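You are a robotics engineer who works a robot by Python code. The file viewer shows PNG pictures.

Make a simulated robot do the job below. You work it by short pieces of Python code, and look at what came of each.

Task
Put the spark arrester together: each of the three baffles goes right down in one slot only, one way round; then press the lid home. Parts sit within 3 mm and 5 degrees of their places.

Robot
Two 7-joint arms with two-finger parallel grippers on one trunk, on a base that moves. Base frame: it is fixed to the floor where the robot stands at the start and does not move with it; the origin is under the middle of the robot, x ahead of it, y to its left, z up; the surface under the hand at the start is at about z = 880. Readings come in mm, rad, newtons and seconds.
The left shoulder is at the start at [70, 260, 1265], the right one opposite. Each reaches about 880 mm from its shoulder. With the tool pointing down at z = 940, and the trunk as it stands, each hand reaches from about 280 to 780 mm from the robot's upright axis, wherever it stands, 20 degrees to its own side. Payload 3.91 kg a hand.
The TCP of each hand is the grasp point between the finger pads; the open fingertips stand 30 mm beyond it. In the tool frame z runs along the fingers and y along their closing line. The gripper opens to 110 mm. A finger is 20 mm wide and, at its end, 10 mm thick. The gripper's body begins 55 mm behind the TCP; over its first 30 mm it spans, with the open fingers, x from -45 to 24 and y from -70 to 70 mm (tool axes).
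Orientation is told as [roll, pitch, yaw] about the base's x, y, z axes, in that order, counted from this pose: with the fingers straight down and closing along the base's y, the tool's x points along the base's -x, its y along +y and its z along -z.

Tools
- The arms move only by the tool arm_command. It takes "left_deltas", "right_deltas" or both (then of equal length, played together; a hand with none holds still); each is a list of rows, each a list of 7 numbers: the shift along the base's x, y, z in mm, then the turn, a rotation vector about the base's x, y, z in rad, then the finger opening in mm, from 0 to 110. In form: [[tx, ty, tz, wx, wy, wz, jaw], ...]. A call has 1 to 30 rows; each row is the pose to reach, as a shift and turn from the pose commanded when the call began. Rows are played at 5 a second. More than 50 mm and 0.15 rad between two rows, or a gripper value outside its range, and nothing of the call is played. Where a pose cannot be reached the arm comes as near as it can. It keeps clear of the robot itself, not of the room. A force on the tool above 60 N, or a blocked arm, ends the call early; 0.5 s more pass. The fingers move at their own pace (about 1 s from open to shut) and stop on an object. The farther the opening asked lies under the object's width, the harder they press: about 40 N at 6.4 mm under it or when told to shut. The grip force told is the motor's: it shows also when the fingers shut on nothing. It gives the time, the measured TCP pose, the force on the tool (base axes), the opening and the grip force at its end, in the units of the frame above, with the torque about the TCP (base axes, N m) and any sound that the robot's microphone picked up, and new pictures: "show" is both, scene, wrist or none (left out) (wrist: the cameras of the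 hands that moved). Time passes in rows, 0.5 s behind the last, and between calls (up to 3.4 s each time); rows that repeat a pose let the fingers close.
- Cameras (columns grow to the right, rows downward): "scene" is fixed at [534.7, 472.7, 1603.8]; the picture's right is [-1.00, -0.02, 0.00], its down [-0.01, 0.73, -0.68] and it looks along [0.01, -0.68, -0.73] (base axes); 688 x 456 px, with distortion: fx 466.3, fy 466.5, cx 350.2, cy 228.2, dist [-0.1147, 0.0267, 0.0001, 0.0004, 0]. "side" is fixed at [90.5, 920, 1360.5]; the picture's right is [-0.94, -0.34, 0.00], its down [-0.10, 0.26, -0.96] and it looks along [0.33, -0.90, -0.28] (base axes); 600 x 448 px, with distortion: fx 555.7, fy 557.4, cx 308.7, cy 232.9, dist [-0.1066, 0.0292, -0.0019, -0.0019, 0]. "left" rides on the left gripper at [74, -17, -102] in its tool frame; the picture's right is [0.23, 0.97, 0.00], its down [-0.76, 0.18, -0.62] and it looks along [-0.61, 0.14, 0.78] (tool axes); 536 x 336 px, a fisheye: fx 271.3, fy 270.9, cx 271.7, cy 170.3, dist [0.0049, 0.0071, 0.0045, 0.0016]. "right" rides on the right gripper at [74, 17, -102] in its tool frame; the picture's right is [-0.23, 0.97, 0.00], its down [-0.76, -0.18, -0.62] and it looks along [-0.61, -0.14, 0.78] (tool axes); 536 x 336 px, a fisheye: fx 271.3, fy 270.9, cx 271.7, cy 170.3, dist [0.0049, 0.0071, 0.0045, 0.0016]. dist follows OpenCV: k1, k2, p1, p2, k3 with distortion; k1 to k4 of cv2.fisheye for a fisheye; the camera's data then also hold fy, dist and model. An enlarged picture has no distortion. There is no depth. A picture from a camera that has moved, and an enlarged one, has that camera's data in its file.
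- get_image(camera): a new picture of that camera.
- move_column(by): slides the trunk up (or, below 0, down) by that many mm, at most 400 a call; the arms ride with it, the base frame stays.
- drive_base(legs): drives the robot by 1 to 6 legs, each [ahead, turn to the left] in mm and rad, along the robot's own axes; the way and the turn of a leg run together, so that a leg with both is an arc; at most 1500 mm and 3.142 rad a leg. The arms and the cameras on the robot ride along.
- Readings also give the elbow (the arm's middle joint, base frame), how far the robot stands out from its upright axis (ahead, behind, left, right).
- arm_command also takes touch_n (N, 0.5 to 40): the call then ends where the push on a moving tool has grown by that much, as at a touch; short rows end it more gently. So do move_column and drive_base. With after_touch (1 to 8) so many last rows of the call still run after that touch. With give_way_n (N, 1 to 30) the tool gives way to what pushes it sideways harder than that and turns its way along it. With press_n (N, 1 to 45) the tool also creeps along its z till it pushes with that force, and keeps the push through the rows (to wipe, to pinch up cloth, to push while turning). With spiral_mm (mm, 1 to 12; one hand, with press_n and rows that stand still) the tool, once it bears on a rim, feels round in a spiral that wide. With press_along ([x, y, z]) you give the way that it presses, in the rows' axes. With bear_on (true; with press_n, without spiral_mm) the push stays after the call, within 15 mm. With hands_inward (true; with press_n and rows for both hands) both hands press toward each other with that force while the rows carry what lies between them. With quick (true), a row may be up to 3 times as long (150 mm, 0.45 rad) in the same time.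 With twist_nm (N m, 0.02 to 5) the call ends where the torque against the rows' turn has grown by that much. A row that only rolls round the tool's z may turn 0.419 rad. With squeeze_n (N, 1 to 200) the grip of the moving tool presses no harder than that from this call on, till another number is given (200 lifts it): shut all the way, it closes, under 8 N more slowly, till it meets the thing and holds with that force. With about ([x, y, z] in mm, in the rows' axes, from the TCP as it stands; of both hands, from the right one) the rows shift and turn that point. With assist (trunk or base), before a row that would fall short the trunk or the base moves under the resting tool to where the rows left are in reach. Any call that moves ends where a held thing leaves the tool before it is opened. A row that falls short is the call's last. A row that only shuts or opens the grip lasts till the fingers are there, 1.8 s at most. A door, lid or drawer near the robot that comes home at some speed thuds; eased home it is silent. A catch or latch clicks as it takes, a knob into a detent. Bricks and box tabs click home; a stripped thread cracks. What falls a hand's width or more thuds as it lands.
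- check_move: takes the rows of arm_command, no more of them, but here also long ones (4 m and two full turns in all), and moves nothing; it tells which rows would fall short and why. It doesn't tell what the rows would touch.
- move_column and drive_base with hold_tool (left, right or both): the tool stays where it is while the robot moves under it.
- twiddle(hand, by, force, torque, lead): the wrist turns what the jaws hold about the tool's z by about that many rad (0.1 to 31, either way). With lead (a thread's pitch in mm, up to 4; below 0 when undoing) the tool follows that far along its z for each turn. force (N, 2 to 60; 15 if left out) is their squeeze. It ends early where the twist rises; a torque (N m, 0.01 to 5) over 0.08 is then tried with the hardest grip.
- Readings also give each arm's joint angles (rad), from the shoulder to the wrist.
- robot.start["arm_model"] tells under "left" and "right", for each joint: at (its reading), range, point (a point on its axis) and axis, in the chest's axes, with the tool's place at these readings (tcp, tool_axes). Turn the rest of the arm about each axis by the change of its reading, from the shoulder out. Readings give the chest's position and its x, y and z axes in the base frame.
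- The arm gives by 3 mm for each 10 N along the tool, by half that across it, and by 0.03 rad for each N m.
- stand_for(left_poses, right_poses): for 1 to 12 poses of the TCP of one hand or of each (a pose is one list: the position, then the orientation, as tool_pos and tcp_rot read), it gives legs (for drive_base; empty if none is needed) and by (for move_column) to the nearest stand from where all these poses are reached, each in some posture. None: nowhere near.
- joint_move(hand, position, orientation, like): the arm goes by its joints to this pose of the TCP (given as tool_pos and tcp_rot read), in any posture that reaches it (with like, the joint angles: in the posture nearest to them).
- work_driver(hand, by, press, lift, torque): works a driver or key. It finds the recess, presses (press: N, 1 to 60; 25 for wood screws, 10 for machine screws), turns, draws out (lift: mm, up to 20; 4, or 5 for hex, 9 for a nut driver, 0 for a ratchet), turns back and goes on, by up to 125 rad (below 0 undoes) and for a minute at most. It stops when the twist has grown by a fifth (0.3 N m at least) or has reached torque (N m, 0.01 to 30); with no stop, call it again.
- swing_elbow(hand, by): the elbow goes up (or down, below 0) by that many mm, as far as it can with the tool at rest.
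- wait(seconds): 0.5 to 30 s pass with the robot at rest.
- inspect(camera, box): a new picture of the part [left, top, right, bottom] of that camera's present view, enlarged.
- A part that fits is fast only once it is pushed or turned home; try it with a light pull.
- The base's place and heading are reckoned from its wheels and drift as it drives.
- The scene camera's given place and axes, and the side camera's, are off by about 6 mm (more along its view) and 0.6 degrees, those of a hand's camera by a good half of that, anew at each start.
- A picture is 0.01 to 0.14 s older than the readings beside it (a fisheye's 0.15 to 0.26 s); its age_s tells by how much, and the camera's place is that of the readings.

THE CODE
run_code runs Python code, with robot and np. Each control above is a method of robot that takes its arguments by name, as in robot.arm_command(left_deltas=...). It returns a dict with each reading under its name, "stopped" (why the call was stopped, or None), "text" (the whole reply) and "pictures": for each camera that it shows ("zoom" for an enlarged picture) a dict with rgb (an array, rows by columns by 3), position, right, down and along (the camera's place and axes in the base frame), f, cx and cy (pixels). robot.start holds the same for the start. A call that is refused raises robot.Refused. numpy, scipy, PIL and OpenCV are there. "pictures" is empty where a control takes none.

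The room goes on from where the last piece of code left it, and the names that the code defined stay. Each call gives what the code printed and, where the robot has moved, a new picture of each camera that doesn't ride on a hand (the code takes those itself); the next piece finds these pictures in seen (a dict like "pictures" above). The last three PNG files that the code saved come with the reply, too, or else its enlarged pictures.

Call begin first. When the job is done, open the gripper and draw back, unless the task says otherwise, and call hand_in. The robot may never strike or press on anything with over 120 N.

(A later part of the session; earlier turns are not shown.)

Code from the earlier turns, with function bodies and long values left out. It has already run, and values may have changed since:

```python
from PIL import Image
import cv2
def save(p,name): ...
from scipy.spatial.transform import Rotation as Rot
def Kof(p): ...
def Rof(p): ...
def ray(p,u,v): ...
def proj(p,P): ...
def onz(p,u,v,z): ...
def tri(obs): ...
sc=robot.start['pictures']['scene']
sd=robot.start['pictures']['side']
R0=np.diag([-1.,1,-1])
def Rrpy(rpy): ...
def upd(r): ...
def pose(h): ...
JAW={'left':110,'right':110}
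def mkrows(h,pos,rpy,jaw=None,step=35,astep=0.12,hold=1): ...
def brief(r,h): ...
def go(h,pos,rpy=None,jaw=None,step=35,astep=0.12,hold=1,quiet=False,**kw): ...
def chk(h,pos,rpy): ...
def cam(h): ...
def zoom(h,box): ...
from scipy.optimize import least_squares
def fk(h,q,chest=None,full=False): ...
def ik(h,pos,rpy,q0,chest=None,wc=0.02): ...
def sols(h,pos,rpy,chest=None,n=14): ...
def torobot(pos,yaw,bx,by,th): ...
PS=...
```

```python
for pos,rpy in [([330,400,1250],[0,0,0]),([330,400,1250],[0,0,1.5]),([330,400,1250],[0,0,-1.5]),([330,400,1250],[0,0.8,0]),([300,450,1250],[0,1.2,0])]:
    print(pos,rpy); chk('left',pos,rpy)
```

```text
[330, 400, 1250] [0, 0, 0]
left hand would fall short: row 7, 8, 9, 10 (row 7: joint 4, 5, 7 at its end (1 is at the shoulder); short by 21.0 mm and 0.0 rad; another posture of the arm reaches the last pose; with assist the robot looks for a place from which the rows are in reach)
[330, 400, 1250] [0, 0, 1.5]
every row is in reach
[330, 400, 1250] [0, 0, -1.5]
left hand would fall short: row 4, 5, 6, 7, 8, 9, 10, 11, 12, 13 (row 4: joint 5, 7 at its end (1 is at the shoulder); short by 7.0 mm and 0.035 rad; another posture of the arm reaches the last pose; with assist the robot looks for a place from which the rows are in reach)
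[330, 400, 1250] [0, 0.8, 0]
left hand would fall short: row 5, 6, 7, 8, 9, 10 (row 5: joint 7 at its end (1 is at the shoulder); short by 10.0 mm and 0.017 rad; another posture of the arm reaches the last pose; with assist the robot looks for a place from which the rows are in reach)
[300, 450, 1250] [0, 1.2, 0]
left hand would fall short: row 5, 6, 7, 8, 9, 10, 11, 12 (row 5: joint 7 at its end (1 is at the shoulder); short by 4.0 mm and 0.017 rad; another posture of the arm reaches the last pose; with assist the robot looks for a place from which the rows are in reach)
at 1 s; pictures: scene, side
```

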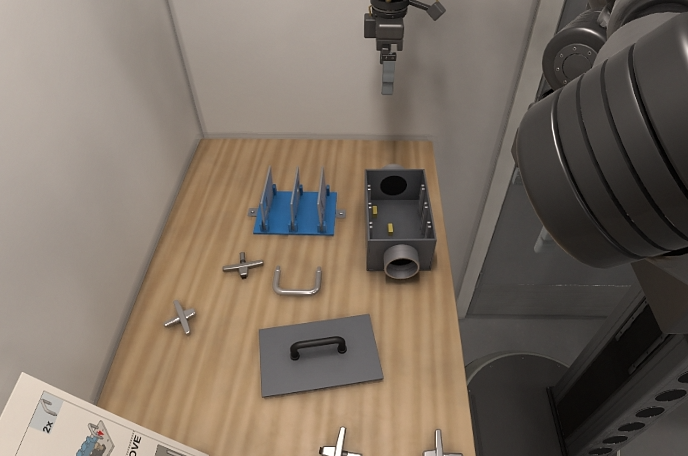

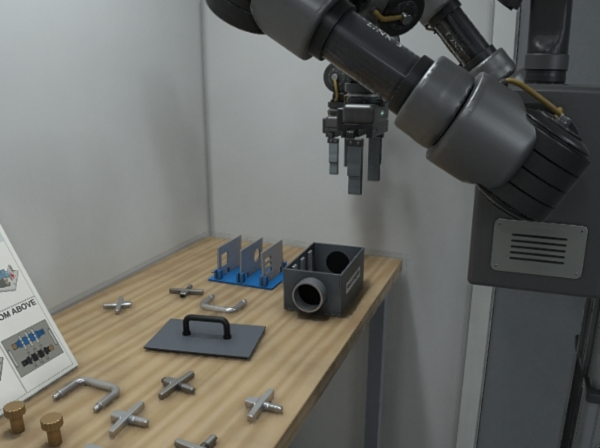

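```python
r=upd(robot.move_column(by=100)); brief(r,'right')
r=upd(robot.drive_base(legs=[[0,0.6]])); print(r['text'])
p,R=pose('left')
chk('left',p,[0,0,2.6])
```

```text
right pos [480.1, -368.4, 1263.4] rot [0.001, 0.0, 0.0] F [0.1, 0.3, -0.8] T [-0.02, 0.0, -0.04] open 110.2 gf 0.0 stopped None
t: 5.0
left_tool_pos: [221.2, 227.2, 1313.9]
left_tcp_rot: [-0.001, 0.0, 0.613]
left_force: [-0.2, -0.5, 0.9]
left_ft_torque: [-0.03, 0.0, 0.02]
left_opening: 110.2
left_gripper_force: 0.1
left_joint angles: [2.119, 0.166, -1.279, 2.297, -1.45, 0.646, -2.457]
left_elbow: [150.1, 462.2, 1569.8]
right_tool_pos: [603.3, -26.4, 1264.1]
right_tcp_rot: [0.003, 0.0, 0.622]
right_force: [0.0, -0.6, 0.2]
right_ft_torque: [0.01, 0.01, 0.01]
right_opening: 110.2
right_gripper_force: 0.1
right_joint angles: [2.543, -0.122, 2.559, 1.976, 0.513, 0.63, 3.007]
right_elbow: [383.6, -15.5, 1662.0]
trunk travel left (down, up): [-875.0, 65.0]
robot x, y, heading: [-3.2, -5.7, 0.613]
stands out: [525.0, 284.0, 371.0, 438.0]
chest position: [0.6, -1.5, 1365.1]
chest axes: [[0.8181, 0.575, -0.0001], [-0.575, 0.8181, 0.0005], [0.0003, -0.0004, 1.0]]
every row is in reach
at 5 s; pictures: scene, side
```

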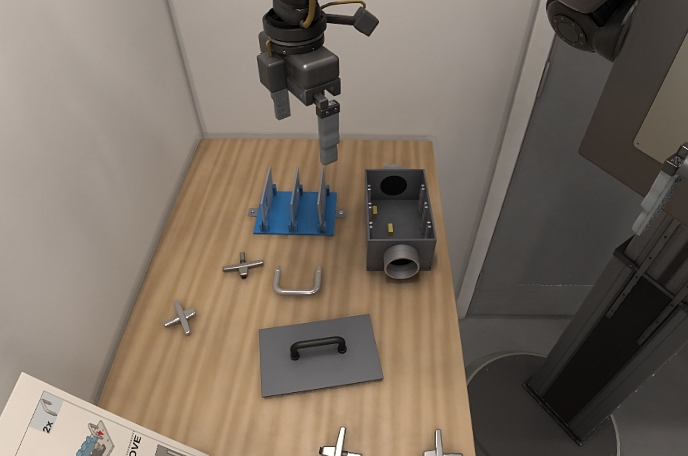

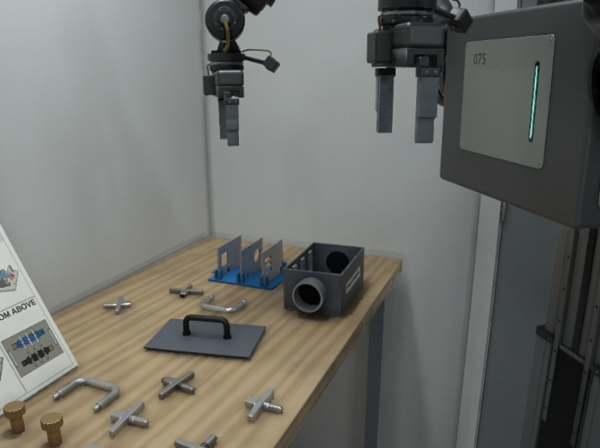

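```python
p,R=pose('left')
go('left',p+[0,50,0],[0,0,2.8])
save(cam('left'),'a.png')
```

```text
left pos [220.5, 276.7, 1314.2] rot [0.002, 0.004, 2.799] F [-0.4, 0.7, -0.1] T [-0.01, 0.01, 0.0] open 110.2 gf 0.0 stopped None
    ["left joints allow a turn about the tool's z of: [2.443, -3.316]"]
at 9 s; pictures: scene, side, a.png
```

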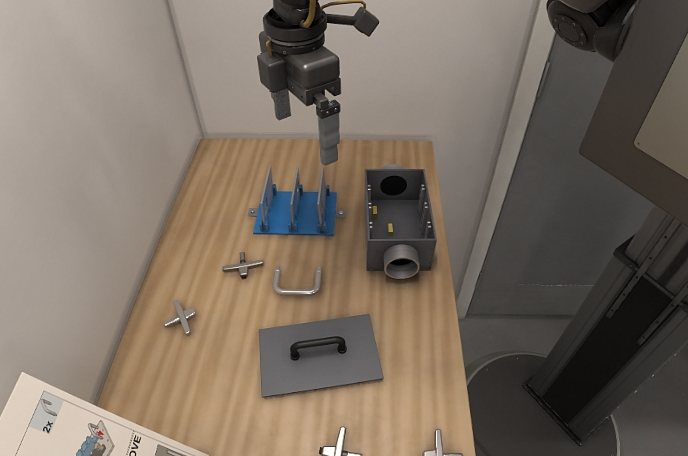

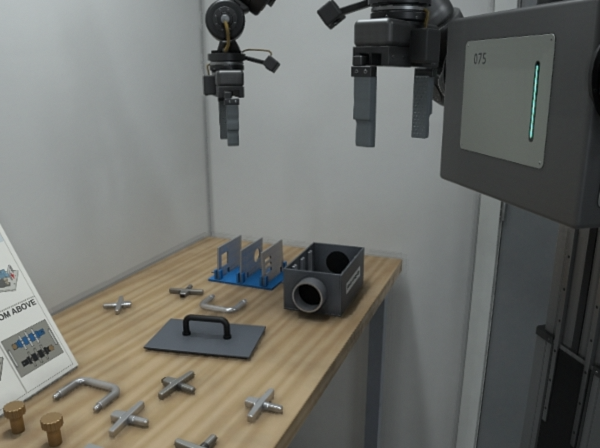

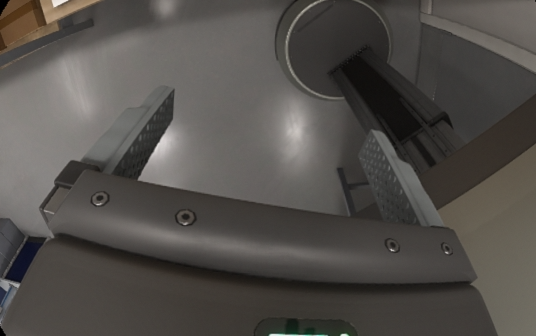

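```python
p=cam('left')
for uv in [(341,168),(352,215),(372,185),(422,22),(422,60),(500,50)]: print(uv,onz(p,*uv,0))
save(zoom('left',[270,0,536,220]),'a.png')
```

```text
(341, 168) [-849.73  -71.33    0.  ]
(352, 215) [-1342.97  -190.58     0.  ]
(372, 185) [-1035.72  -316.41     0.  ]
(422, 22) [ 109.   -528.12    0.  ]
(422, 60) [-114.21 -548.88    0.  ]
(500, 50) [  -12.2  -1154.79     0.  ]
at 9 s; pictures: a.png
```

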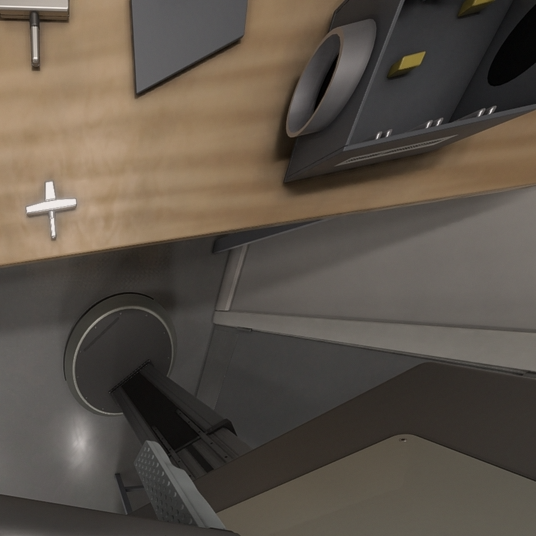

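```python
r=upd(robot.drive_base(legs=[[0,-0.61],[-70,0],[0,0.61]])); print(r['text'])
chk('right',[500,-170,1130],[0,0,np.pi-0.01])
```

```text
t: 14.1
left_tool_pos: [152.3, 276.4, 1313.0]
left_tcp_rot: [0.002, 0.004, 2.793]
left_force: [0.2, -0.1, 0.5]
left_ft_torque: [0.0, 0.0, -0.02]
left_opening: 110.2
left_gripper_force: 0.2
left_joint angles: [2.302, 0.318, -1.59, 2.302, -1.211, 0.646, -0.428]
left_elbow: [15.1, 485.3, 1613.3]
right_tool_pos: [534.2, -27.2, 1263.3]
right_tcp_rot: [0.002, -0.001, 0.617]
right_force: [0.7, -0.4, -0.4]
right_ft_torque: [0.01, -0.01, 0.0]
right_opening: 110.2
right_gripper_force: 0.0
right_joint angles: [2.541, -0.124, 2.559, 1.977, 0.515, 0.628, 3.007]
right_elbow: [312.9, -14.9, 1661.5]
trunk travel left (down, up): [-875.0, 65.0]
robot x, y, heading: [-70.5, 0.7, 0.611]
stands out: [526.0, 284.0, 415.0, 437.0]
chest position: [-67.8, 1.1, 1364.1]
chest axes: [[0.8199, 0.5725, -0.0007], [-0.5725, 0.8199, 0.0], [0.0006, 0.0004, 1.0]]
every row is in reach
at 14 s; pictures: scene, side
```

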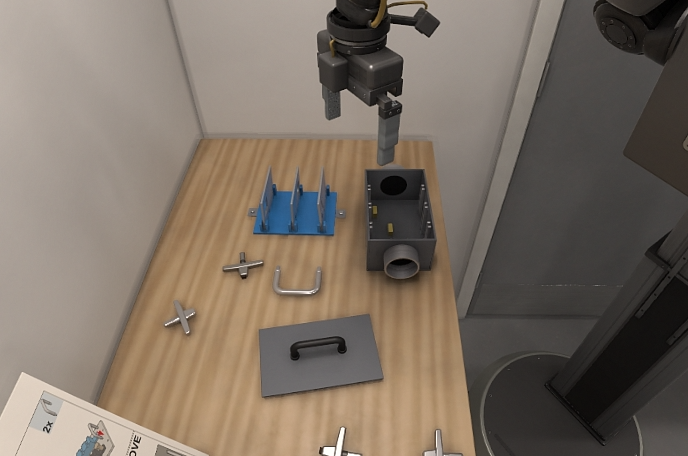

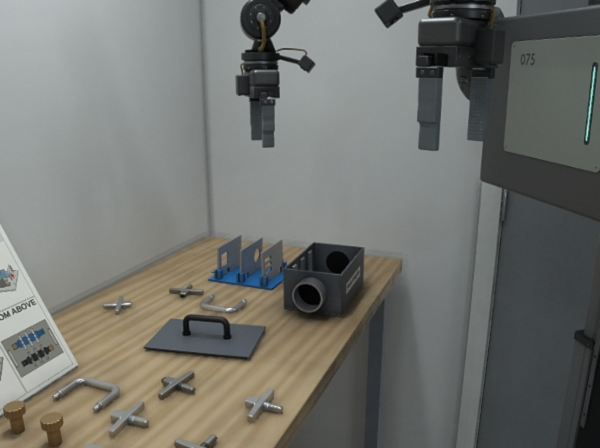

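```python
r=go('right',[500,-170,1130],[0,0,np.pi-0.01]); print(r['right_joint angles'])
r=go('right',[470,-200,1070],[0,0,np.pi]); print(r['right_joint angles'])
p=cam('right'); save(p,'a.png')
def zat(h,P,half):
    p=cam(h); u,v=proj(p,P)[0]
    W,H=p['rgb'].shape[1],p['rgb'].shape[0]
    return zoom(h,[max(0,u-half),max(0,v-half),min(W,u+half),min(H,v+half)])
z=zat('right',[453,-190,930],110); save(z,'b.png'); print({k:v for k,v in z.items() if k!='rgb'})
```

```text
right pos [499.1, -169.0, 1130.5] rot [0.001, -0.001, 3.136] F [0.4, -0.9, 0.2] T [-0.03, -0.04, 0.01] open 110.2 gf 0.1 stopped None
    ["right joints allow a turn about the tool's z of: [2.967, -2.967]"]
[2.155, 0.021, 2.178, 2.22, 0.756, 0.148, 0.07]
right pos [469.6, -200.9, 1069.2] rot [0.001, -0.001, 3.134] F [-0.4, 0.0, 0.2] T [0.0, 0.05, 0.02] open 110.2 gf 0.1 stopped None
    ["right joints allow a turn about the tool's z of: [2.967, -2.793]"]
[2.018, 0.147, 2.22, 2.276, 0.75, -0.061, -0.056]
{'position': array([ 542.3, -218.2, 1171.7]), 'right': array([-0.23, -0.97, -0.  ]), 'down': array([-0.76,  0.18,  0.62]), 'along': array([-0.61,  0.15, -0.78]), 'f': 537.1, 'cx': 286.2, 'cy': 448.9, 'age_s': 0.214}
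at 20 s; pictures: scene, side, a.png, b.png
```

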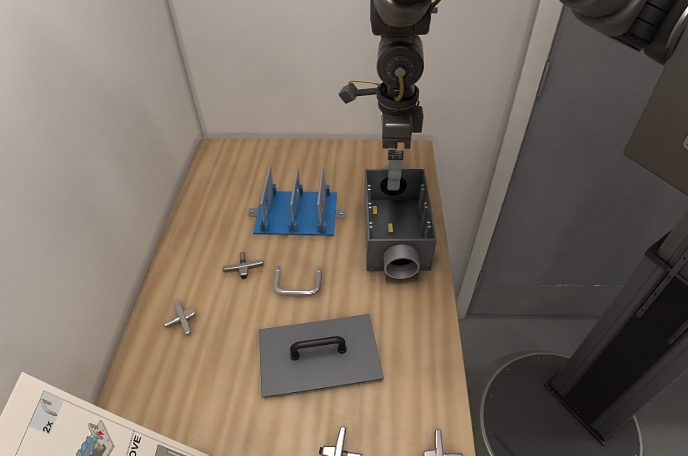

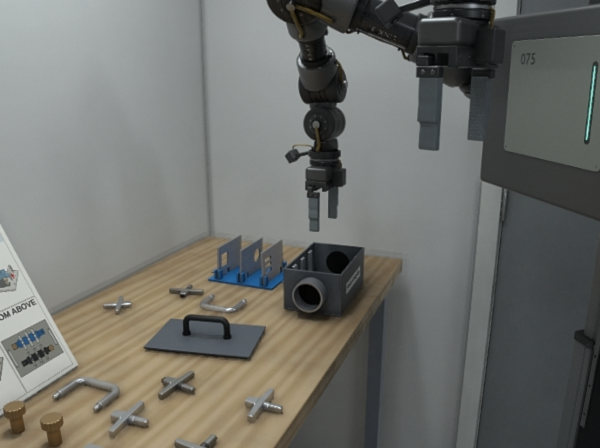

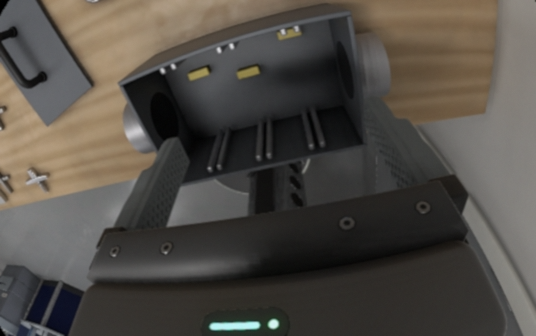

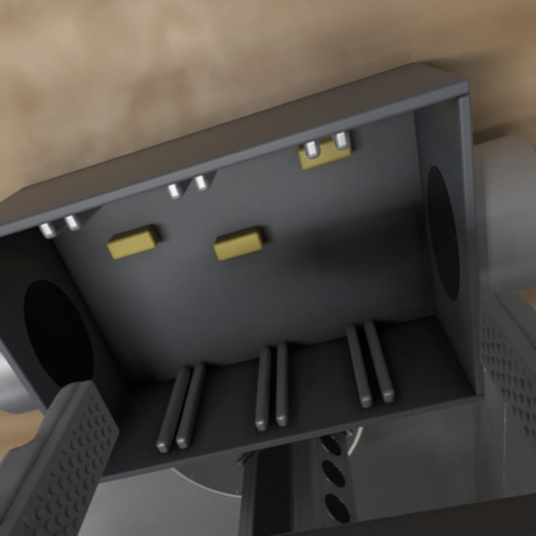

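```python
V={}
def shot(name,h,P,half,fn=None):
    z=zat(h,P,half); z=dict(z); z['tool']=pose(h); z['hand']=h; V[name]=z
    Image.fromarray(z['rgb']).save(fn or name+'.png'); return z
z=dict(z); z['tool']=pose('right'); z['hand']='right'; V['b0']=z
go('right',[430,-175,1080],[0,0,np.pi],hold=2); shot('b1','right',[453,-190,950],120)
go('right',[470,-200,1090],[0,0,np.pi/2],hold=2); shot('b2','right',[453,-190,950],120)
go('right',[470,-200,1090],[0,0,np.pi],hold=0)
go('right',[440,-180,1090],[0,0,-np.pi/2],hold=2); shot('b3','right',[453,-190,950],120)
```

```text
right pos [430.2, -174.2, 1081.0] rot [0.0, 0.001, -3.14] F [0.4, -0.2, -0.4] T [0.03, -0.03, -0.01] open 110.2 gf 0.1 stopped None
    ["right joints allow a turn about the tool's z of: [3.142, -2.967]"]
right pos [471.0, -200.7, 1091.0] rot [0.003, -0.002, 1.575] F [0.0, -0.7, 0.0] T [0.0, -0.01, -0.01] open 110.2 gf 0.1 stopped None
    ["right joints allow a turn about the tool's z of: [1.396, -4.363]"]
right pos [471.2, -198.8, 1089.5] rot [-0.008, 0.004, 3.137] F [0.4, 0.3, -0.2] T [0.02, 0.02, 0.0] open 110.2 gf 0.1 stopped None
    ["right joints allow a turn about the tool's z of: [2.967, -2.793]"]
right pos [438.9, -180.5, 1089.8] rot [-0.002, 0.001, -1.565] F [-1.0, -0.4, -0.6] T [-0.03, 0.02, 0.02] open 110.2 gf 0.0 stopped None
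    ["right joints allow a turn about the tool's z of: [4.712, -1.222]"]
at 31 s; pictures: scene, side, b1.png, b2.png, b3.png
```

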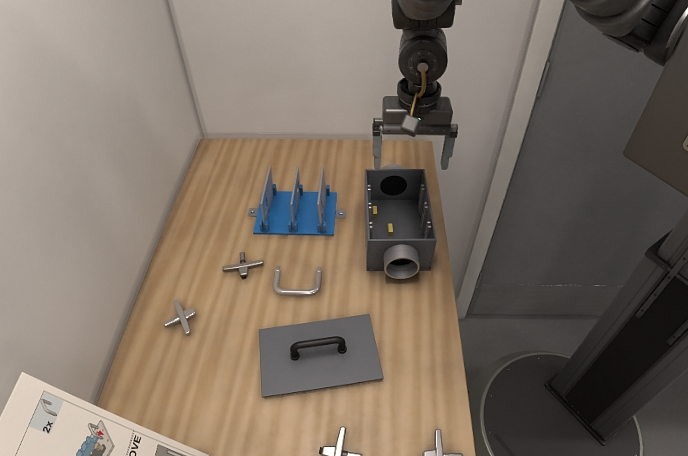

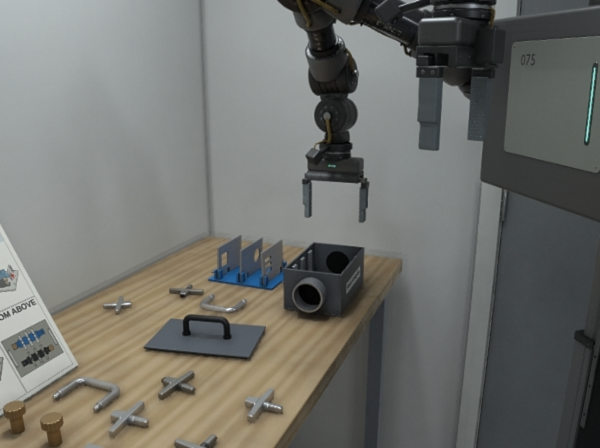

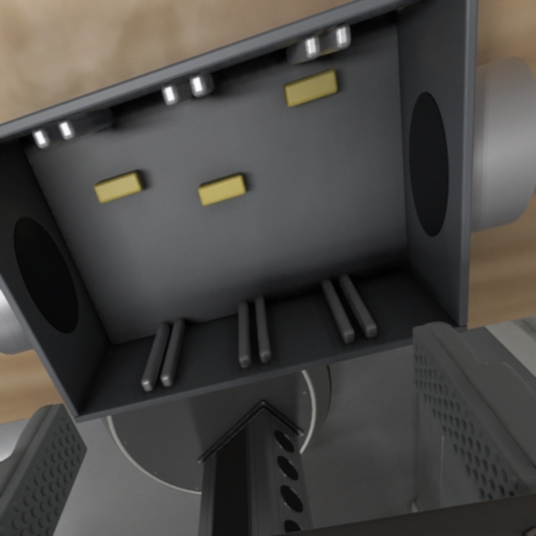

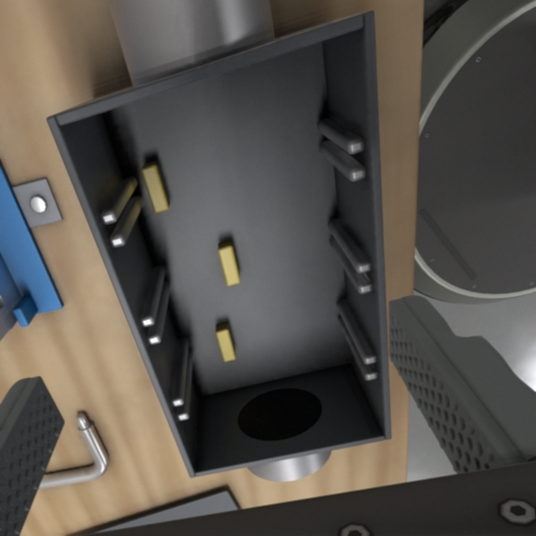

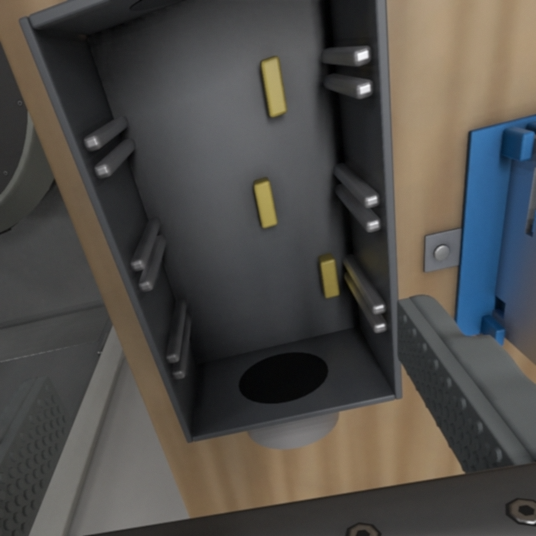

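```python
OBS={
'b0':{'A':(470,82),'B':(483,396),'3b+':(47,229),'3a+':(72,221),'2b+':(175,190),'2a+':(202,182),'1b+':(311,149),'1a+':(341,140),'3b-':(163,446),'3a-':(183,442),'2b-':(262,425),'2a-':(282,421),'1b-':(366,401),'1a-':(389,396),'K3':(132,244),'K2':(239,246),'K1':(326,154)},
'b1':{'B':(467,328),'C':(76,420),'3b+':(41,137),'3a+':(67,129),'2b+':(170,94),'2a+':(198,85),'1b+':(312,45),'1a+':(343,36),'3b-':(148,385),'3a-':(167,381),'2b-':(245,363),'2a-':(265,358),'1b-':(349,337),'1a-':(371,331),'K3':(118,188),'K2':(222,190),'K1':(311,89)},
'b2':{'A':(47,118),'B':(374,11),'C':(390,438),'D':(192,477),'1a+':(108,217),'1b+':(118,241),'2a+':(148,321),'2b+':(155,340),'3a+':(178,402),'3b+':(184,416),'1a-':(356,146),'1b-':(357,174),'2a-':(363,267),'2b-':(365,288),'3a-':(369,360),'3b-':(370,376),'K1':(156,189),'K2':(230,265),'K3':(227,345)},
'b3':{'C':(22,19),'B':(189,441),'A':(402,397),'3b+':(362,56),'3a+':(364,89),'2b+':(372,201),'2a+':(373,224),'1b+':(379,308),'1a+':(380,327),'3b-':(92,142),'3a-':(102,171),'2b-':(138,264),'2a-':(146,286),'1b-':(172,358),'1a-':(178,375),'K3':(274,88),'K2':(266,204),'K1':(331,278)}}
def corr(z,c):
    Rt=z['tool'][1]@R0; dR=Rt@Rot.from_rotvec(c[3:6]).as_matrix()@Rt.T
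    o=dict(z); o['position']=np.array(z['position'])+Rt@c[:3]
    for k in ('right','down','along'): o[k]=dR@np.array(z[k])
    return o
def bundle(OBS,verbose=True):
    names=sorted({k for v in OBS.values() for k in v if sum(k in w for w in OBS.values())>1})
    X0=np.array([tri([(V[v],*OBS[v][k]) for v in OBS if k in OBS[v]])[0] for k in names])
    def f(x):
        c=x[:6]; X=x[6:].reshape(-1,3); res=[]
        for v in OBS:
            ks=[k for k in OBS[v] if k in names]
            if not ks: continue
            res.append((proj(corr(V[v],c),X[[names.index(k) for k in ks]])-np.array([OBS[v][k] for k in ks])).ravel())
        return np.r_[np.concatenate(res),c[:3]/2.5,c[3:]/0.005]
    s=least_squares(f,np.r_[np.zeros(6),X0.ravel()],loss='soft_l1',f_scale=1.5,x_scale='jac')
    X=dict(zip(names,s.x[6:].reshape(-1,3)))
    if verbose:
        print('cam corr',s.x[:3],s.x[3:6]*1000,'rms',np.sqrt(np.mean(s.fun[:-6]**2)),'before',np.sqrt(np.mean(f(np.r_[np.zeros(6),X0.ravel()])[:-6]**2)))
        for k in names: print(k,X[k])
    return s.x[:6],X
CC,X=bundle(OBS)
```

```text
cam corr [4.29 1.45 0.55] [ -4.16 -10.53  12.55] rms 1.1802034614815904 before 2.405725855823137
1a+ [ 509.62 -231.1   963.04]
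1a- [ 401.44 -233.24  963.66]
1b+ [ 509.69 -220.55  962.83]
1b- [ 401.31 -222.61  963.63]
2a+ [ 508.55 -179.79  962.37]
2a- [ 400.73 -181.82  964.32]
2b+ [ 508.46 -169.41  963.19]
2b- [ 400.38 -171.46  963.93]
3a+ [ 507.59 -128.39  962.2 ]
3a- [ 399.71 -130.79  964.21]
3b+ [ 507.42 -118.01  962.52]
3b- [ 399.61 -120.2   963.82]
A [ 516.96 -271.79  971.29]
B [ 395.29 -274.34  970.27]
C [393.07 -80.28 973.05]
K1 [ 494.99 -225.99  901.71]
K2 [ 465.01 -175.74  900.26]
K3 [ 478.57 -124.6   900.74]
at 31 s; pictures: none, as the robot has not moved
```

```python
go('right',[660,-225,1080],[0,0,-np.pi/2],hold=2); shot('r0','right',[665,-235,930],105)
go('right',[700,-215,1070],[0,0,np.pi],hold=2); shot('r1','right',[665,-235,930],105)
go('right',[670,-250,1080],[0,0,np.pi/2],hold=2); shot('r2','right',[665,-235,930],105)
```

```text
right pos [659.5, -226.0, 1080.9] rot [0.004, 0.002, -1.575] F [-1.2, 0.6, 0.0] T [-0.03, -0.04, -0.01] open 110.2 gf 0.0 stopped None
    ["right joints allow a turn about the tool's z of: [4.538, -1.92]"]
right pos [700.1, -213.6, 1069.3] rot [-0.005, -0.006, -3.141] F [0.6, -0.7, 0.4] T [-0.01, 0.02, 0.02] open 110.2 gf 0.0 stopped None
    ["right joints allow a turn about the tool's z of: [2.793, -3.84]"]
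right pos [669.6, -250.7, 1079.7] rot [0.002, 0.002, 1.577] F [0.1, 0.5, -0.2] T [0.01, 0.0, -0.01] open 110.2 gf 0.0 stopped None
    ["right joints allow a turn about the tool's z of: [1.396, -5.061]"]
at 40 s; pictures: scene, side, r0.png, r1.png, r2.png
```

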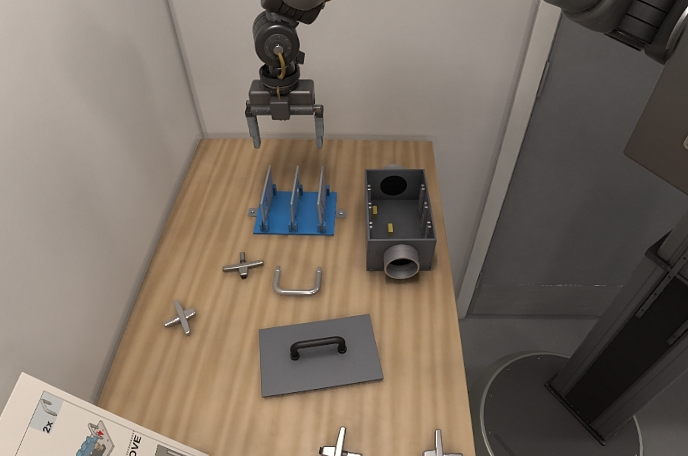

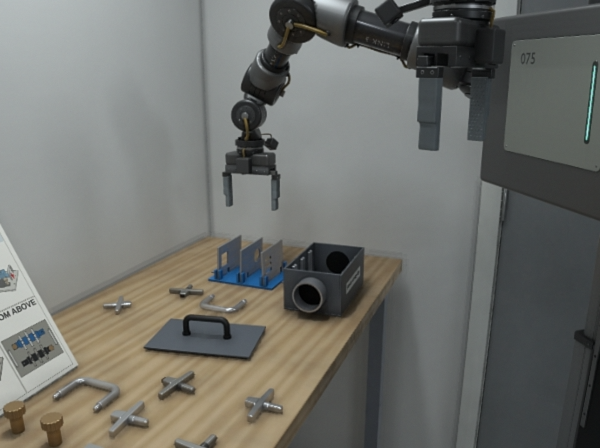

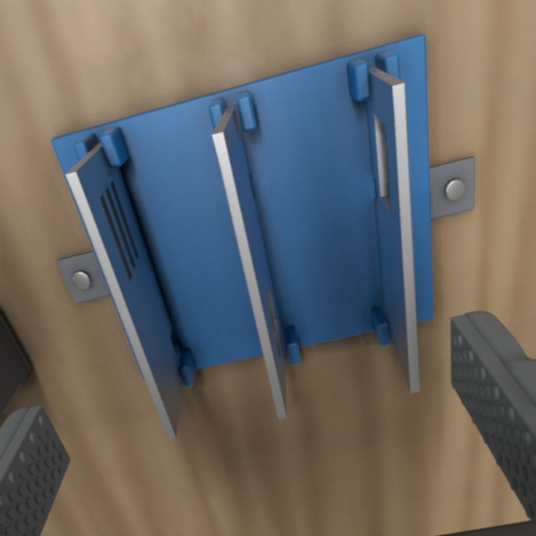

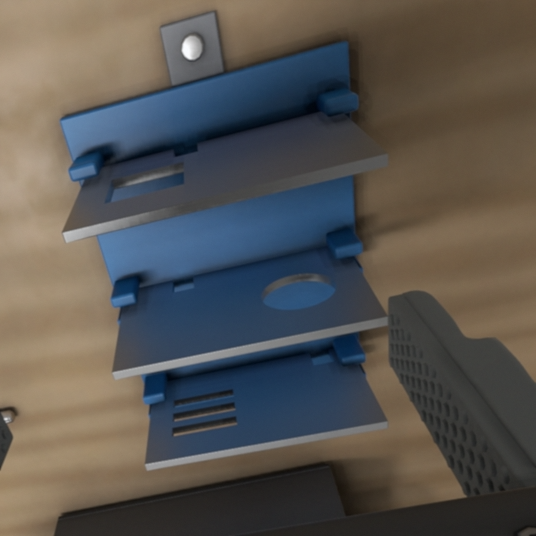

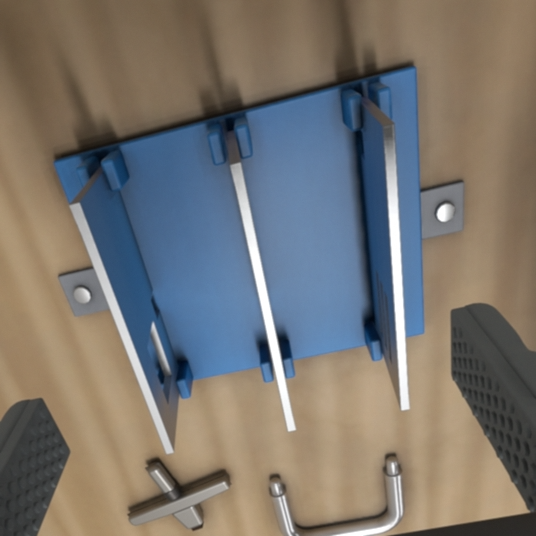

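```python
OBS['r0']={'N+':(71.5,174),'N-':(171,438),'M+':(217.5,134),'M-':(282.5,418),'F+':(398.5,84),'F-':(415.5,392),'R++':(425,35),'S-':(81,280),'S+':(455,189)}
OBS['r1']={'F+':(64.5,237),'F-':(388,160),'M+':(113,375),'M-':(388,321),'N+':(146,467),'N-':(387,425),'S+':(192,47),'R++':(61,118),'R+-':(348,42)}
OBS['r2']={'F-':(75,204),'F+':(170.5,452),'M-':(235,164),'M+':(292,430),'N-':(389,124),'N+':(405.5,409),'S+':(82,294),'S-':(446,211),'R+-':(55,158)}
CC,X=bundle(OBS)
def onplane(p,u,v,P0,n):
    d=ray(p,u,v); o=np.array(p['position']); return o+d*(np.dot(P0-o,n)/np.dot(d,n))
z=corr(V['r1'],CC)
for b,uvs in {'F':[(174,155),(197,151)],'M':[(174,291),(194,287)],'N':[(312,365),(331,361)]}.items():
    c=(X[b+'+']+X[b+'-'])/2; e=X[b+'+']-X[b+'-']; L=np.linalg.norm(e); e/=L; n=np.cross(e,[0,0,1])
    print(b,'centre',c,'len',L,'yaw',np.arctan2(-e[0],e[1]),'notch',[(round((onplane(z,*uv,c+2*n,n)-c)@e,1),round(onplane(z,*uv,c+2*n,n)[2],1)) for uv in uvs])
z=robot.inspect(camera='side',box=[205,230,295,297])['pictures']['zoom']; save(z,'a.png')
```

```text
cam corr [ 4.63  0.88 -0.14] [ -4.21 -12.14   0.82] rms 1.3548355883011005 before 2.9029097159417963
1a+ [ 510.03 -230.6   964.24]
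1a- [ 401.88 -234.01  964.77]
1b+ [ 509.93 -220.08  963.98]
1b- [ 401.71 -223.41  964.86]
2a+ [ 508.37 -179.37  963.83]
2a- [ 400.66 -182.7   965.48]
2b+ [ 508.17 -168.92  964.54]
2b- [ 400.23 -172.4   965.31]
3a+ [ 506.86 -128.    963.54]
3a- [ 399.2  -131.62  965.38]
3b+ [ 506.57 -117.54  963.69]
3b- [ 398.98 -121.08  965.03]
A [ 517.62 -271.26  972.76]
B [ 396.19 -275.06  971.32]
C [392.03 -81.1  974.1 ]
F+ [ 721.99 -175.56  964.87]
F- [ 721.46 -289.74  966.38]
K1 [ 495.19 -225.62  902.99]
K2 [ 464.74 -175.78  901.73]
K3 [ 477.76 -124.51  902.22]
M+ [ 662.82 -175.22  965.34]
M- [ 662.51 -289.3   966.52]
N+ [ 610.78 -174.97  965.95]
N- [ 609.49 -288.93  965.11]
R++ [ 749.45 -170.94  888.02]
R+- [ 748.04 -295.8   885.16]
S+ [ 761.09 -232.95  888.19]
S- [ 571.13 -232.03  887.37]
F centre [ 721.73 -232.65  965.63] len 114.19556366385302 yaw -0.004670665504267302 notch [(np.float64(18.2), np.float64(886.5)), (np.float64(7.5), np.float64(890.3))]
M centre [ 662.66 -232.26  965.93] len 114.08980012405424 yaw -0.0027301124521521432 notch [(np.float64(32.0), np.float64(896.0)), (np.float64(21.5), np.float64(896.6))]
N centre [ 610.14 -231.95  965.53] len 113.97016302231322 yaw -0.011339652462941488 notch [(np.float64(-33.3), np.float64(907.1)), (np.float64(-43.6), np.float64(906.7))]
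at 40 s; pictures: a.png
```

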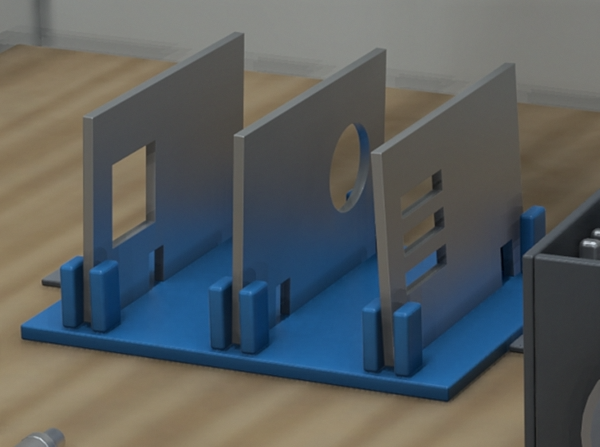

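```python
def rel(h,d=(0,0,0),w=(0,0,0),jaw=None,n=None,hold=2,quiet=False,**kw):
    d=np.array(d,float); w=np.array(w,float)
    if jaw is not None: JAW[h]=jaw
    if n is None: n=int(max(1,np.ceil(np.linalg.norm(d)/25),np.ceil(np.linalg.norm(w)/0.1)))
    rows=[[*map(float,d*i/n),*map(float,w*i/n),JAW[h]] for i in range(1,n+1)]
    rows+=[rows[-1]]*min(hold,30-n)
    r=upd(robot.arm_command(**{h+'_deltas':rows},**kw))
    if not quiet: brief(r,h)
    return r
go('right',[609,-232,1050],[0,0,np.pi/2-0.006],jaw=30,hold=3)
go('right',[609,-232,1005],[0,0,np.pi/2-0.006],step=15,hold=3)
shot('n0','right',[609,-232,960],110)
z=robot.inspect(camera='scene',box=[270,110,380,240])['pictures']['zoom']; save(z,'a.png')
```

```text
right pos [608.6, -231.2, 1050.2] rot [0.002, 0.0, 1.561] F [-0.3, -0.1, 0.0] T [0.0, 0.02, -0.03] open 30.1 gf 0.2 stopped None
    ["right joints allow a turn about the tool's z of: [1.396, -4.887]"]
right pos [608.5, -233.0, 1002.5] rot [0.002, 0.0, 1.561] F [-0.3, -0.1, 0.2] T [0.02, -0.01, 0.01] open 30.1 gf 0.0 stopped None
    ["right joints allow a turn about the tool's z of: [1.396, -5.061]"]
at 43 s; pictures: scene, side, n0.png, a.png
```

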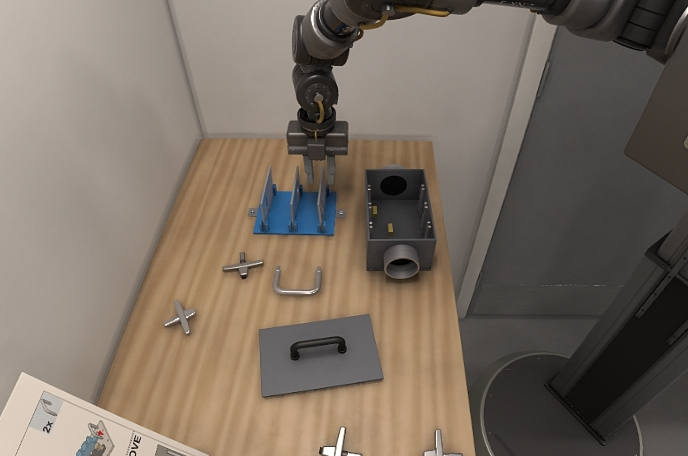

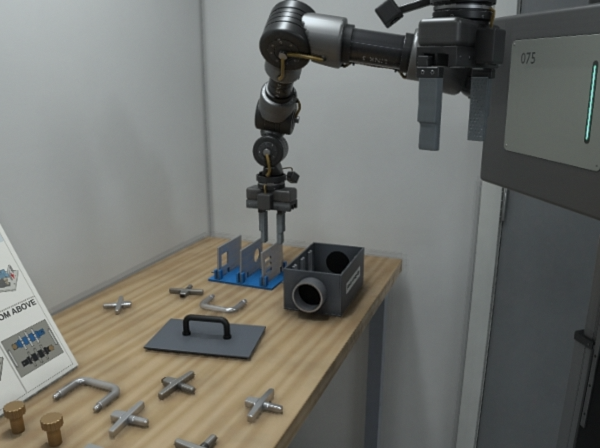

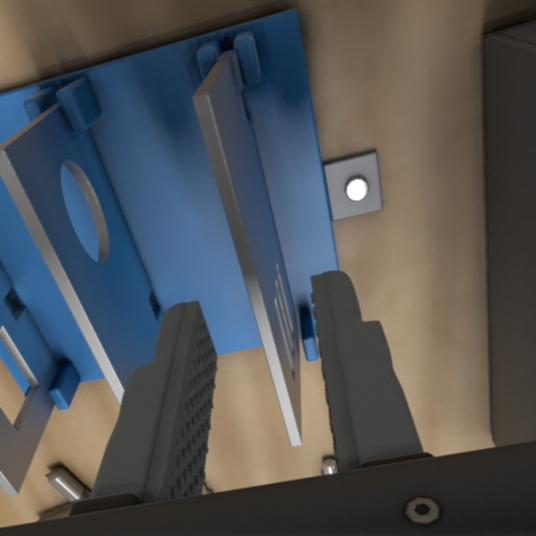

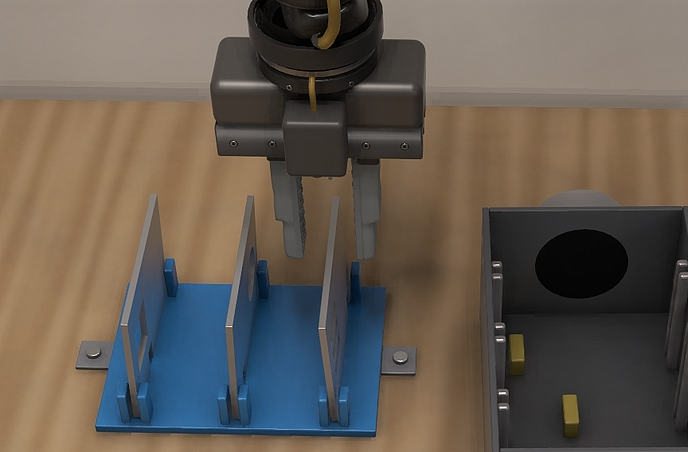

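```python
def overlay(z,segs,fn,pts=None,scale=2):
    im=cv2.resize(z['rgb'],None,fx=scale,fy=scale,interpolation=cv2.INTER_CUBIC)
    for a,b,col in segs:
        uv=(proj(z,[a,b])+0.5)*scale-0.5
        cv2.line(im,tuple(np.round(uv[0]*16).astype(int)),tuple(np.round(uv[1]*16).astype(int)),col,1,cv2.LINE_AA,4)
    for P in (pts or []):
        uv=(proj(z,P)[0]+0.5)*scale-0.5; cv2.circle(im,tuple(np.round(uv).astype(int)),3,(255,0,0),1,cv2.LINE_AA)
    Image.fromarray(im).save(fn)
def T2B(z,P): return z['tool'][0]+(z['tool'][1]@R0)@np.array(P,float)
z=corr(V['n0'],CC)
segs=[]
for s in (1,-1):
    c=[T2B(z,[a,s*b,30]) for a,b in [(10,15),(10,25),(-10,25),(-10,15)]]
    segs+=[(c[i],c[(i+1)%4],(0,255,0)) for i in range(4)]
    segs+=[(T2B(z,[a,s*15,30]),T2B(z,[a,s*15,-40]),(0,255,0)) for a in (10,-10)]
overlay(z,segs,'a.png',[X[k] for k in ('N+','N-','M-','F+','S-','A')])
print(proj(z,[X[k] for k in ('N+','N-','S-')]))
```

```text
[[298.98 451.92]
 [205.8  103.04]
 [358.42 192.47]]
at 43 s; pictures: a.png
```

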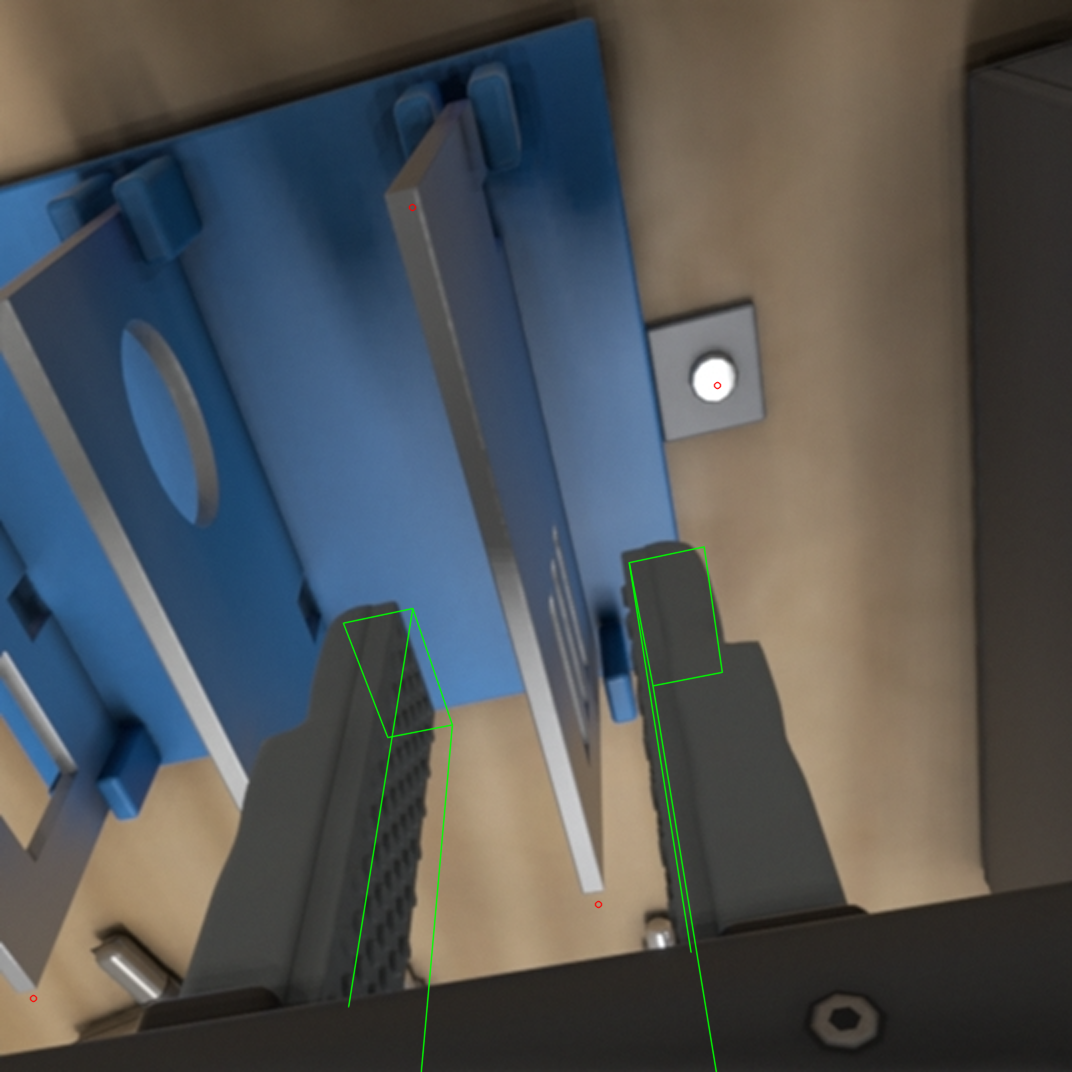

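```python
OBS['n0']={'N-':(201,96),'N+':(296,445),'S-':(356.5,188.5),'F+':(11,493),'R--':(298,9)}
OBS['r2']['R--']=(415,66); OBS['r0']['R-+']=(53,139); OBS['r2']['R-+']=(424,333); OBS['r0']['R+-']=(433,319)
def corr2(z,c,e):
    o=corr(z,c); t=z['tool'][0]; dR=Rot.from_rotvec(e[3:]).as_matrix()
    o['position']=t+e[:3]+dR@(o['position']-t)
    for k in ('right','down','along'): o[k]=dR@o[k]
    return o
def bundle2(OBS,sp=0.5,sr=0.002,verbose=True):
    names=sorted({k for v in OBS.values() for k in v if sum(k in w for w in OBS.values())>1}); vs=list(OBS); nv=len(vs)
    X0=np.array([tri([(V[v],*OBS[v][k]) for v in OBS if k in OBS[v]])[0] for k in names])
    def f(x):
        c=x[:6]; E=x[6:6+6*nv].reshape(-1,6); X=x[6+6*nv:].reshape(-1,3); res=[]
        for v,e in zip(vs,E):
            ks=[k for k in OBS[v] if k in names]
            res.append((proj(corr2(V[v],c,e),X[[names.index(k) for k in ks]])-np.array([OBS[v][k] for k in ks])).ravel())
        return np.r_[np.concatenate(res),c[:3]/2.5,c[3:]/0.005,(E[:,:3]/sp).ravel(),(E[:,3:]/sr).ravel()]
    s=least_squares(f,np.r_[np.zeros(6+6*nv),X0.ravel()],x_scale='jac')
    X=dict(zip(names,s.x[6+6*nv:].reshape(-1,3))); E=dict(zip(vs,s.x[6:6+6*nv].reshape(-1,6)))
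    if verbose:
        sd=np.sqrt(np.diag(np.linalg.inv(s.jac.T@s.jac)))
        print('cam corr',s.x[:3],s.x[3:6]*1000,'sd',sd[:3],sd[3:6]*1000,'rms',np.sqrt(np.mean(s.fun[:-6-6*nv]**2)))
        for v in vs: print(v,E[v][:3],E[v][3:]*1000)
        for k in names: print(k,X[k])
    return s.x[:6],X,E
CC,X,E=bundle2(OBS)
```

```text
cam corr [2.27 1.64 0.05] [-1.11 -1.48 -1.71] sd [0.76 0.55 2.5 ] [1.59 2.33 4.21] rms 0.5734635716688216
b0 [0.96 0.2  0.87] [ 0.86 -0.48  1.68]
b1 [-0.09  0.25 -0.78] [-0.61  0.14 -1.  ]
b2 [-0.05  0.15 -0.58] [ 0.76 -0.02  2.65]
b3 [-0.82 -0.6   0.49] [-0.95  0.9  -3.77]
r0 [ 0.32 -0.14 -0.52] [0.22 0.36 0.2 ]
r1 [ 0.46 -0.2  -0.16] [-1.24 -1.52 -0.68]
r2 [-0.51  0.04  0.08] [ 0.21 -0.07 -0.37]
n0 [-0.26  0.3   0.6 ] [0.61 0.4  1.53]
1a+ [ 509.97 -230.53  963.22]
1a- [ 401.83 -234.29  963.2 ]
1b+ [ 509.75 -219.97  963.2 ]
1b- [ 401.6  -223.69  963.29]
2a+ [ 508.23 -179.31  962.38]
2a- [ 400.4  -183.05  964.07]
2b+ [ 507.97 -169.06  963.42]
2b- [ 399.8  -172.62  963.46]
3a+ [ 506.61 -128.26  963.15]
3a- [ 398.7  -132.14  963.91]
3b+ [ 506.28 -117.93  963.47]
3b- [ 398.39 -121.55  963.41]
A [ 518.   -271.09  972.  ]
B [ 396.18 -275.33  969.62]
C [390.9  -81.44 971.69]
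F+ [ 722.25 -175.72  963.11]
F- [ 721.79 -289.68  964.71]
K1 [ 495.66 -225.64  900.24]
K2 [ 464.75 -175.74  898.68]
K3 [ 477.71 -124.37  899.82]
M+ [ 662.87 -175.5   963.57]
M- [ 662.87 -289.4   964.83]
N+ [ 610.46 -175.45  963.36]
N- [ 609.93 -289.1   963.24]
R++ [ 750.39 -170.31  883.38]
R+- [ 749.27 -296.39  883.58]
R-+ [ 583.53 -169.39  884.22]
R-- [ 581.79 -294.45  878.2 ]
S+ [ 762.19 -232.83  883.76]
S- [ 570.53 -232.34  884.  ]
at 43 s; pictures: none, as the robot has not moved
```

```python
rel('right',[0.5,0.7,-42],n=5,touch_n=8)
rel('right',jaw=12,hold=1)
rel('right',jaw=0,hold=4,squeeze_n=45)
shot('n1','right',[609,-232,940],120)
```

```text
right pos [609.9, -231.0, 962.7] rot [0.003, 0.0, 1.561] F [-0.5, -0.4, -0.3] T [0.02, -0.02, 0.03] open 30.1 gf 0.1 stopped None
    ["right joints allow a turn about the tool's z of: [1.222, -5.061]"]
right pos [609.9, -231.0, 962.6] rot [0.003, 0.0, 1.561] F [-0.5, 0.9, 0.7] T [-0.04, -0.03, 0.02] open 12.4 gf 0.1 stopped None
    ["right joints allow a turn about the tool's z of: [1.222, -5.061]"]
right pos [609.7, -231.8, 964.0] rot [0.008, 0.001, 1.56] F [-2.7, 0.6, 0.3] T [0.02, 0.14, 0.04] open 3.2 gf 39.9 stopped None
    ["right joints allow a turn about the tool's z of: [1.222, -5.061]"]
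at 48 s; pictures: scene, side, n1.png
```

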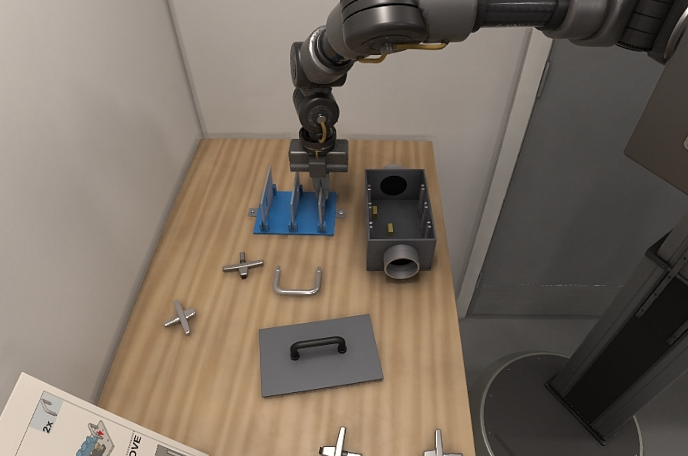

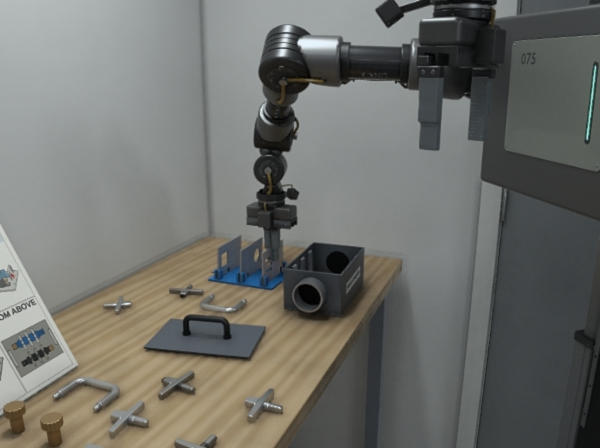

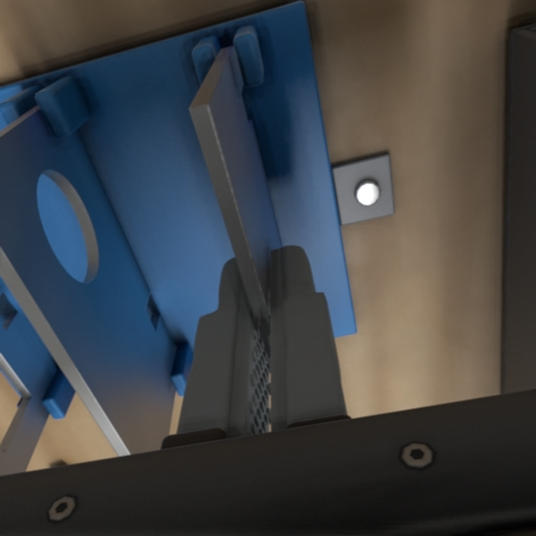

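```python
rel('right',[-1,0,0],hold=3)
rel('right',[0,0,35],n=5,touch_n=12)
rel('right',[0,0,70],n=4,hold=3)
shot('n2','right',[609,-232,1040],120)
z=robot.inspect(camera='side',box=[220,170,340,260])['pictures']['zoom']; save(z,'a.png')
```

```text
right pos [609.4, -231.8, 964.0] rot [0.003, 0.001, 1.565] F [-0.6, 0.0, 1.1] T [0.03, 0.05, 0.03] open 3.2 gf 40.0 stopped None
    ["right joints allow a turn about the tool's z of: [1.222, -5.061]"]
right pos [608.4, -231.7, 998.3] rot [0.001, 0.001, 1.563] F [0.0, -0.1, -0.9] T [-0.01, 0.02, 0.02] open 3.2 gf 40.7 stopped None
    ["right joints allow a turn about the tool's z of: [1.222, -5.061]"]
right pos [608.8, -231.4, 1067.5] rot [0.001, 0.001, 1.563] F [0.2, -0.5, -0.4] T [0.04, -0.02, 0.01] open 3.2 gf 40.0 stopped None
    ["right joints allow a turn about the tool's z of: [1.396, -4.887]"]
at 52 s; pictures: scene, side, n2.png, a.png
```

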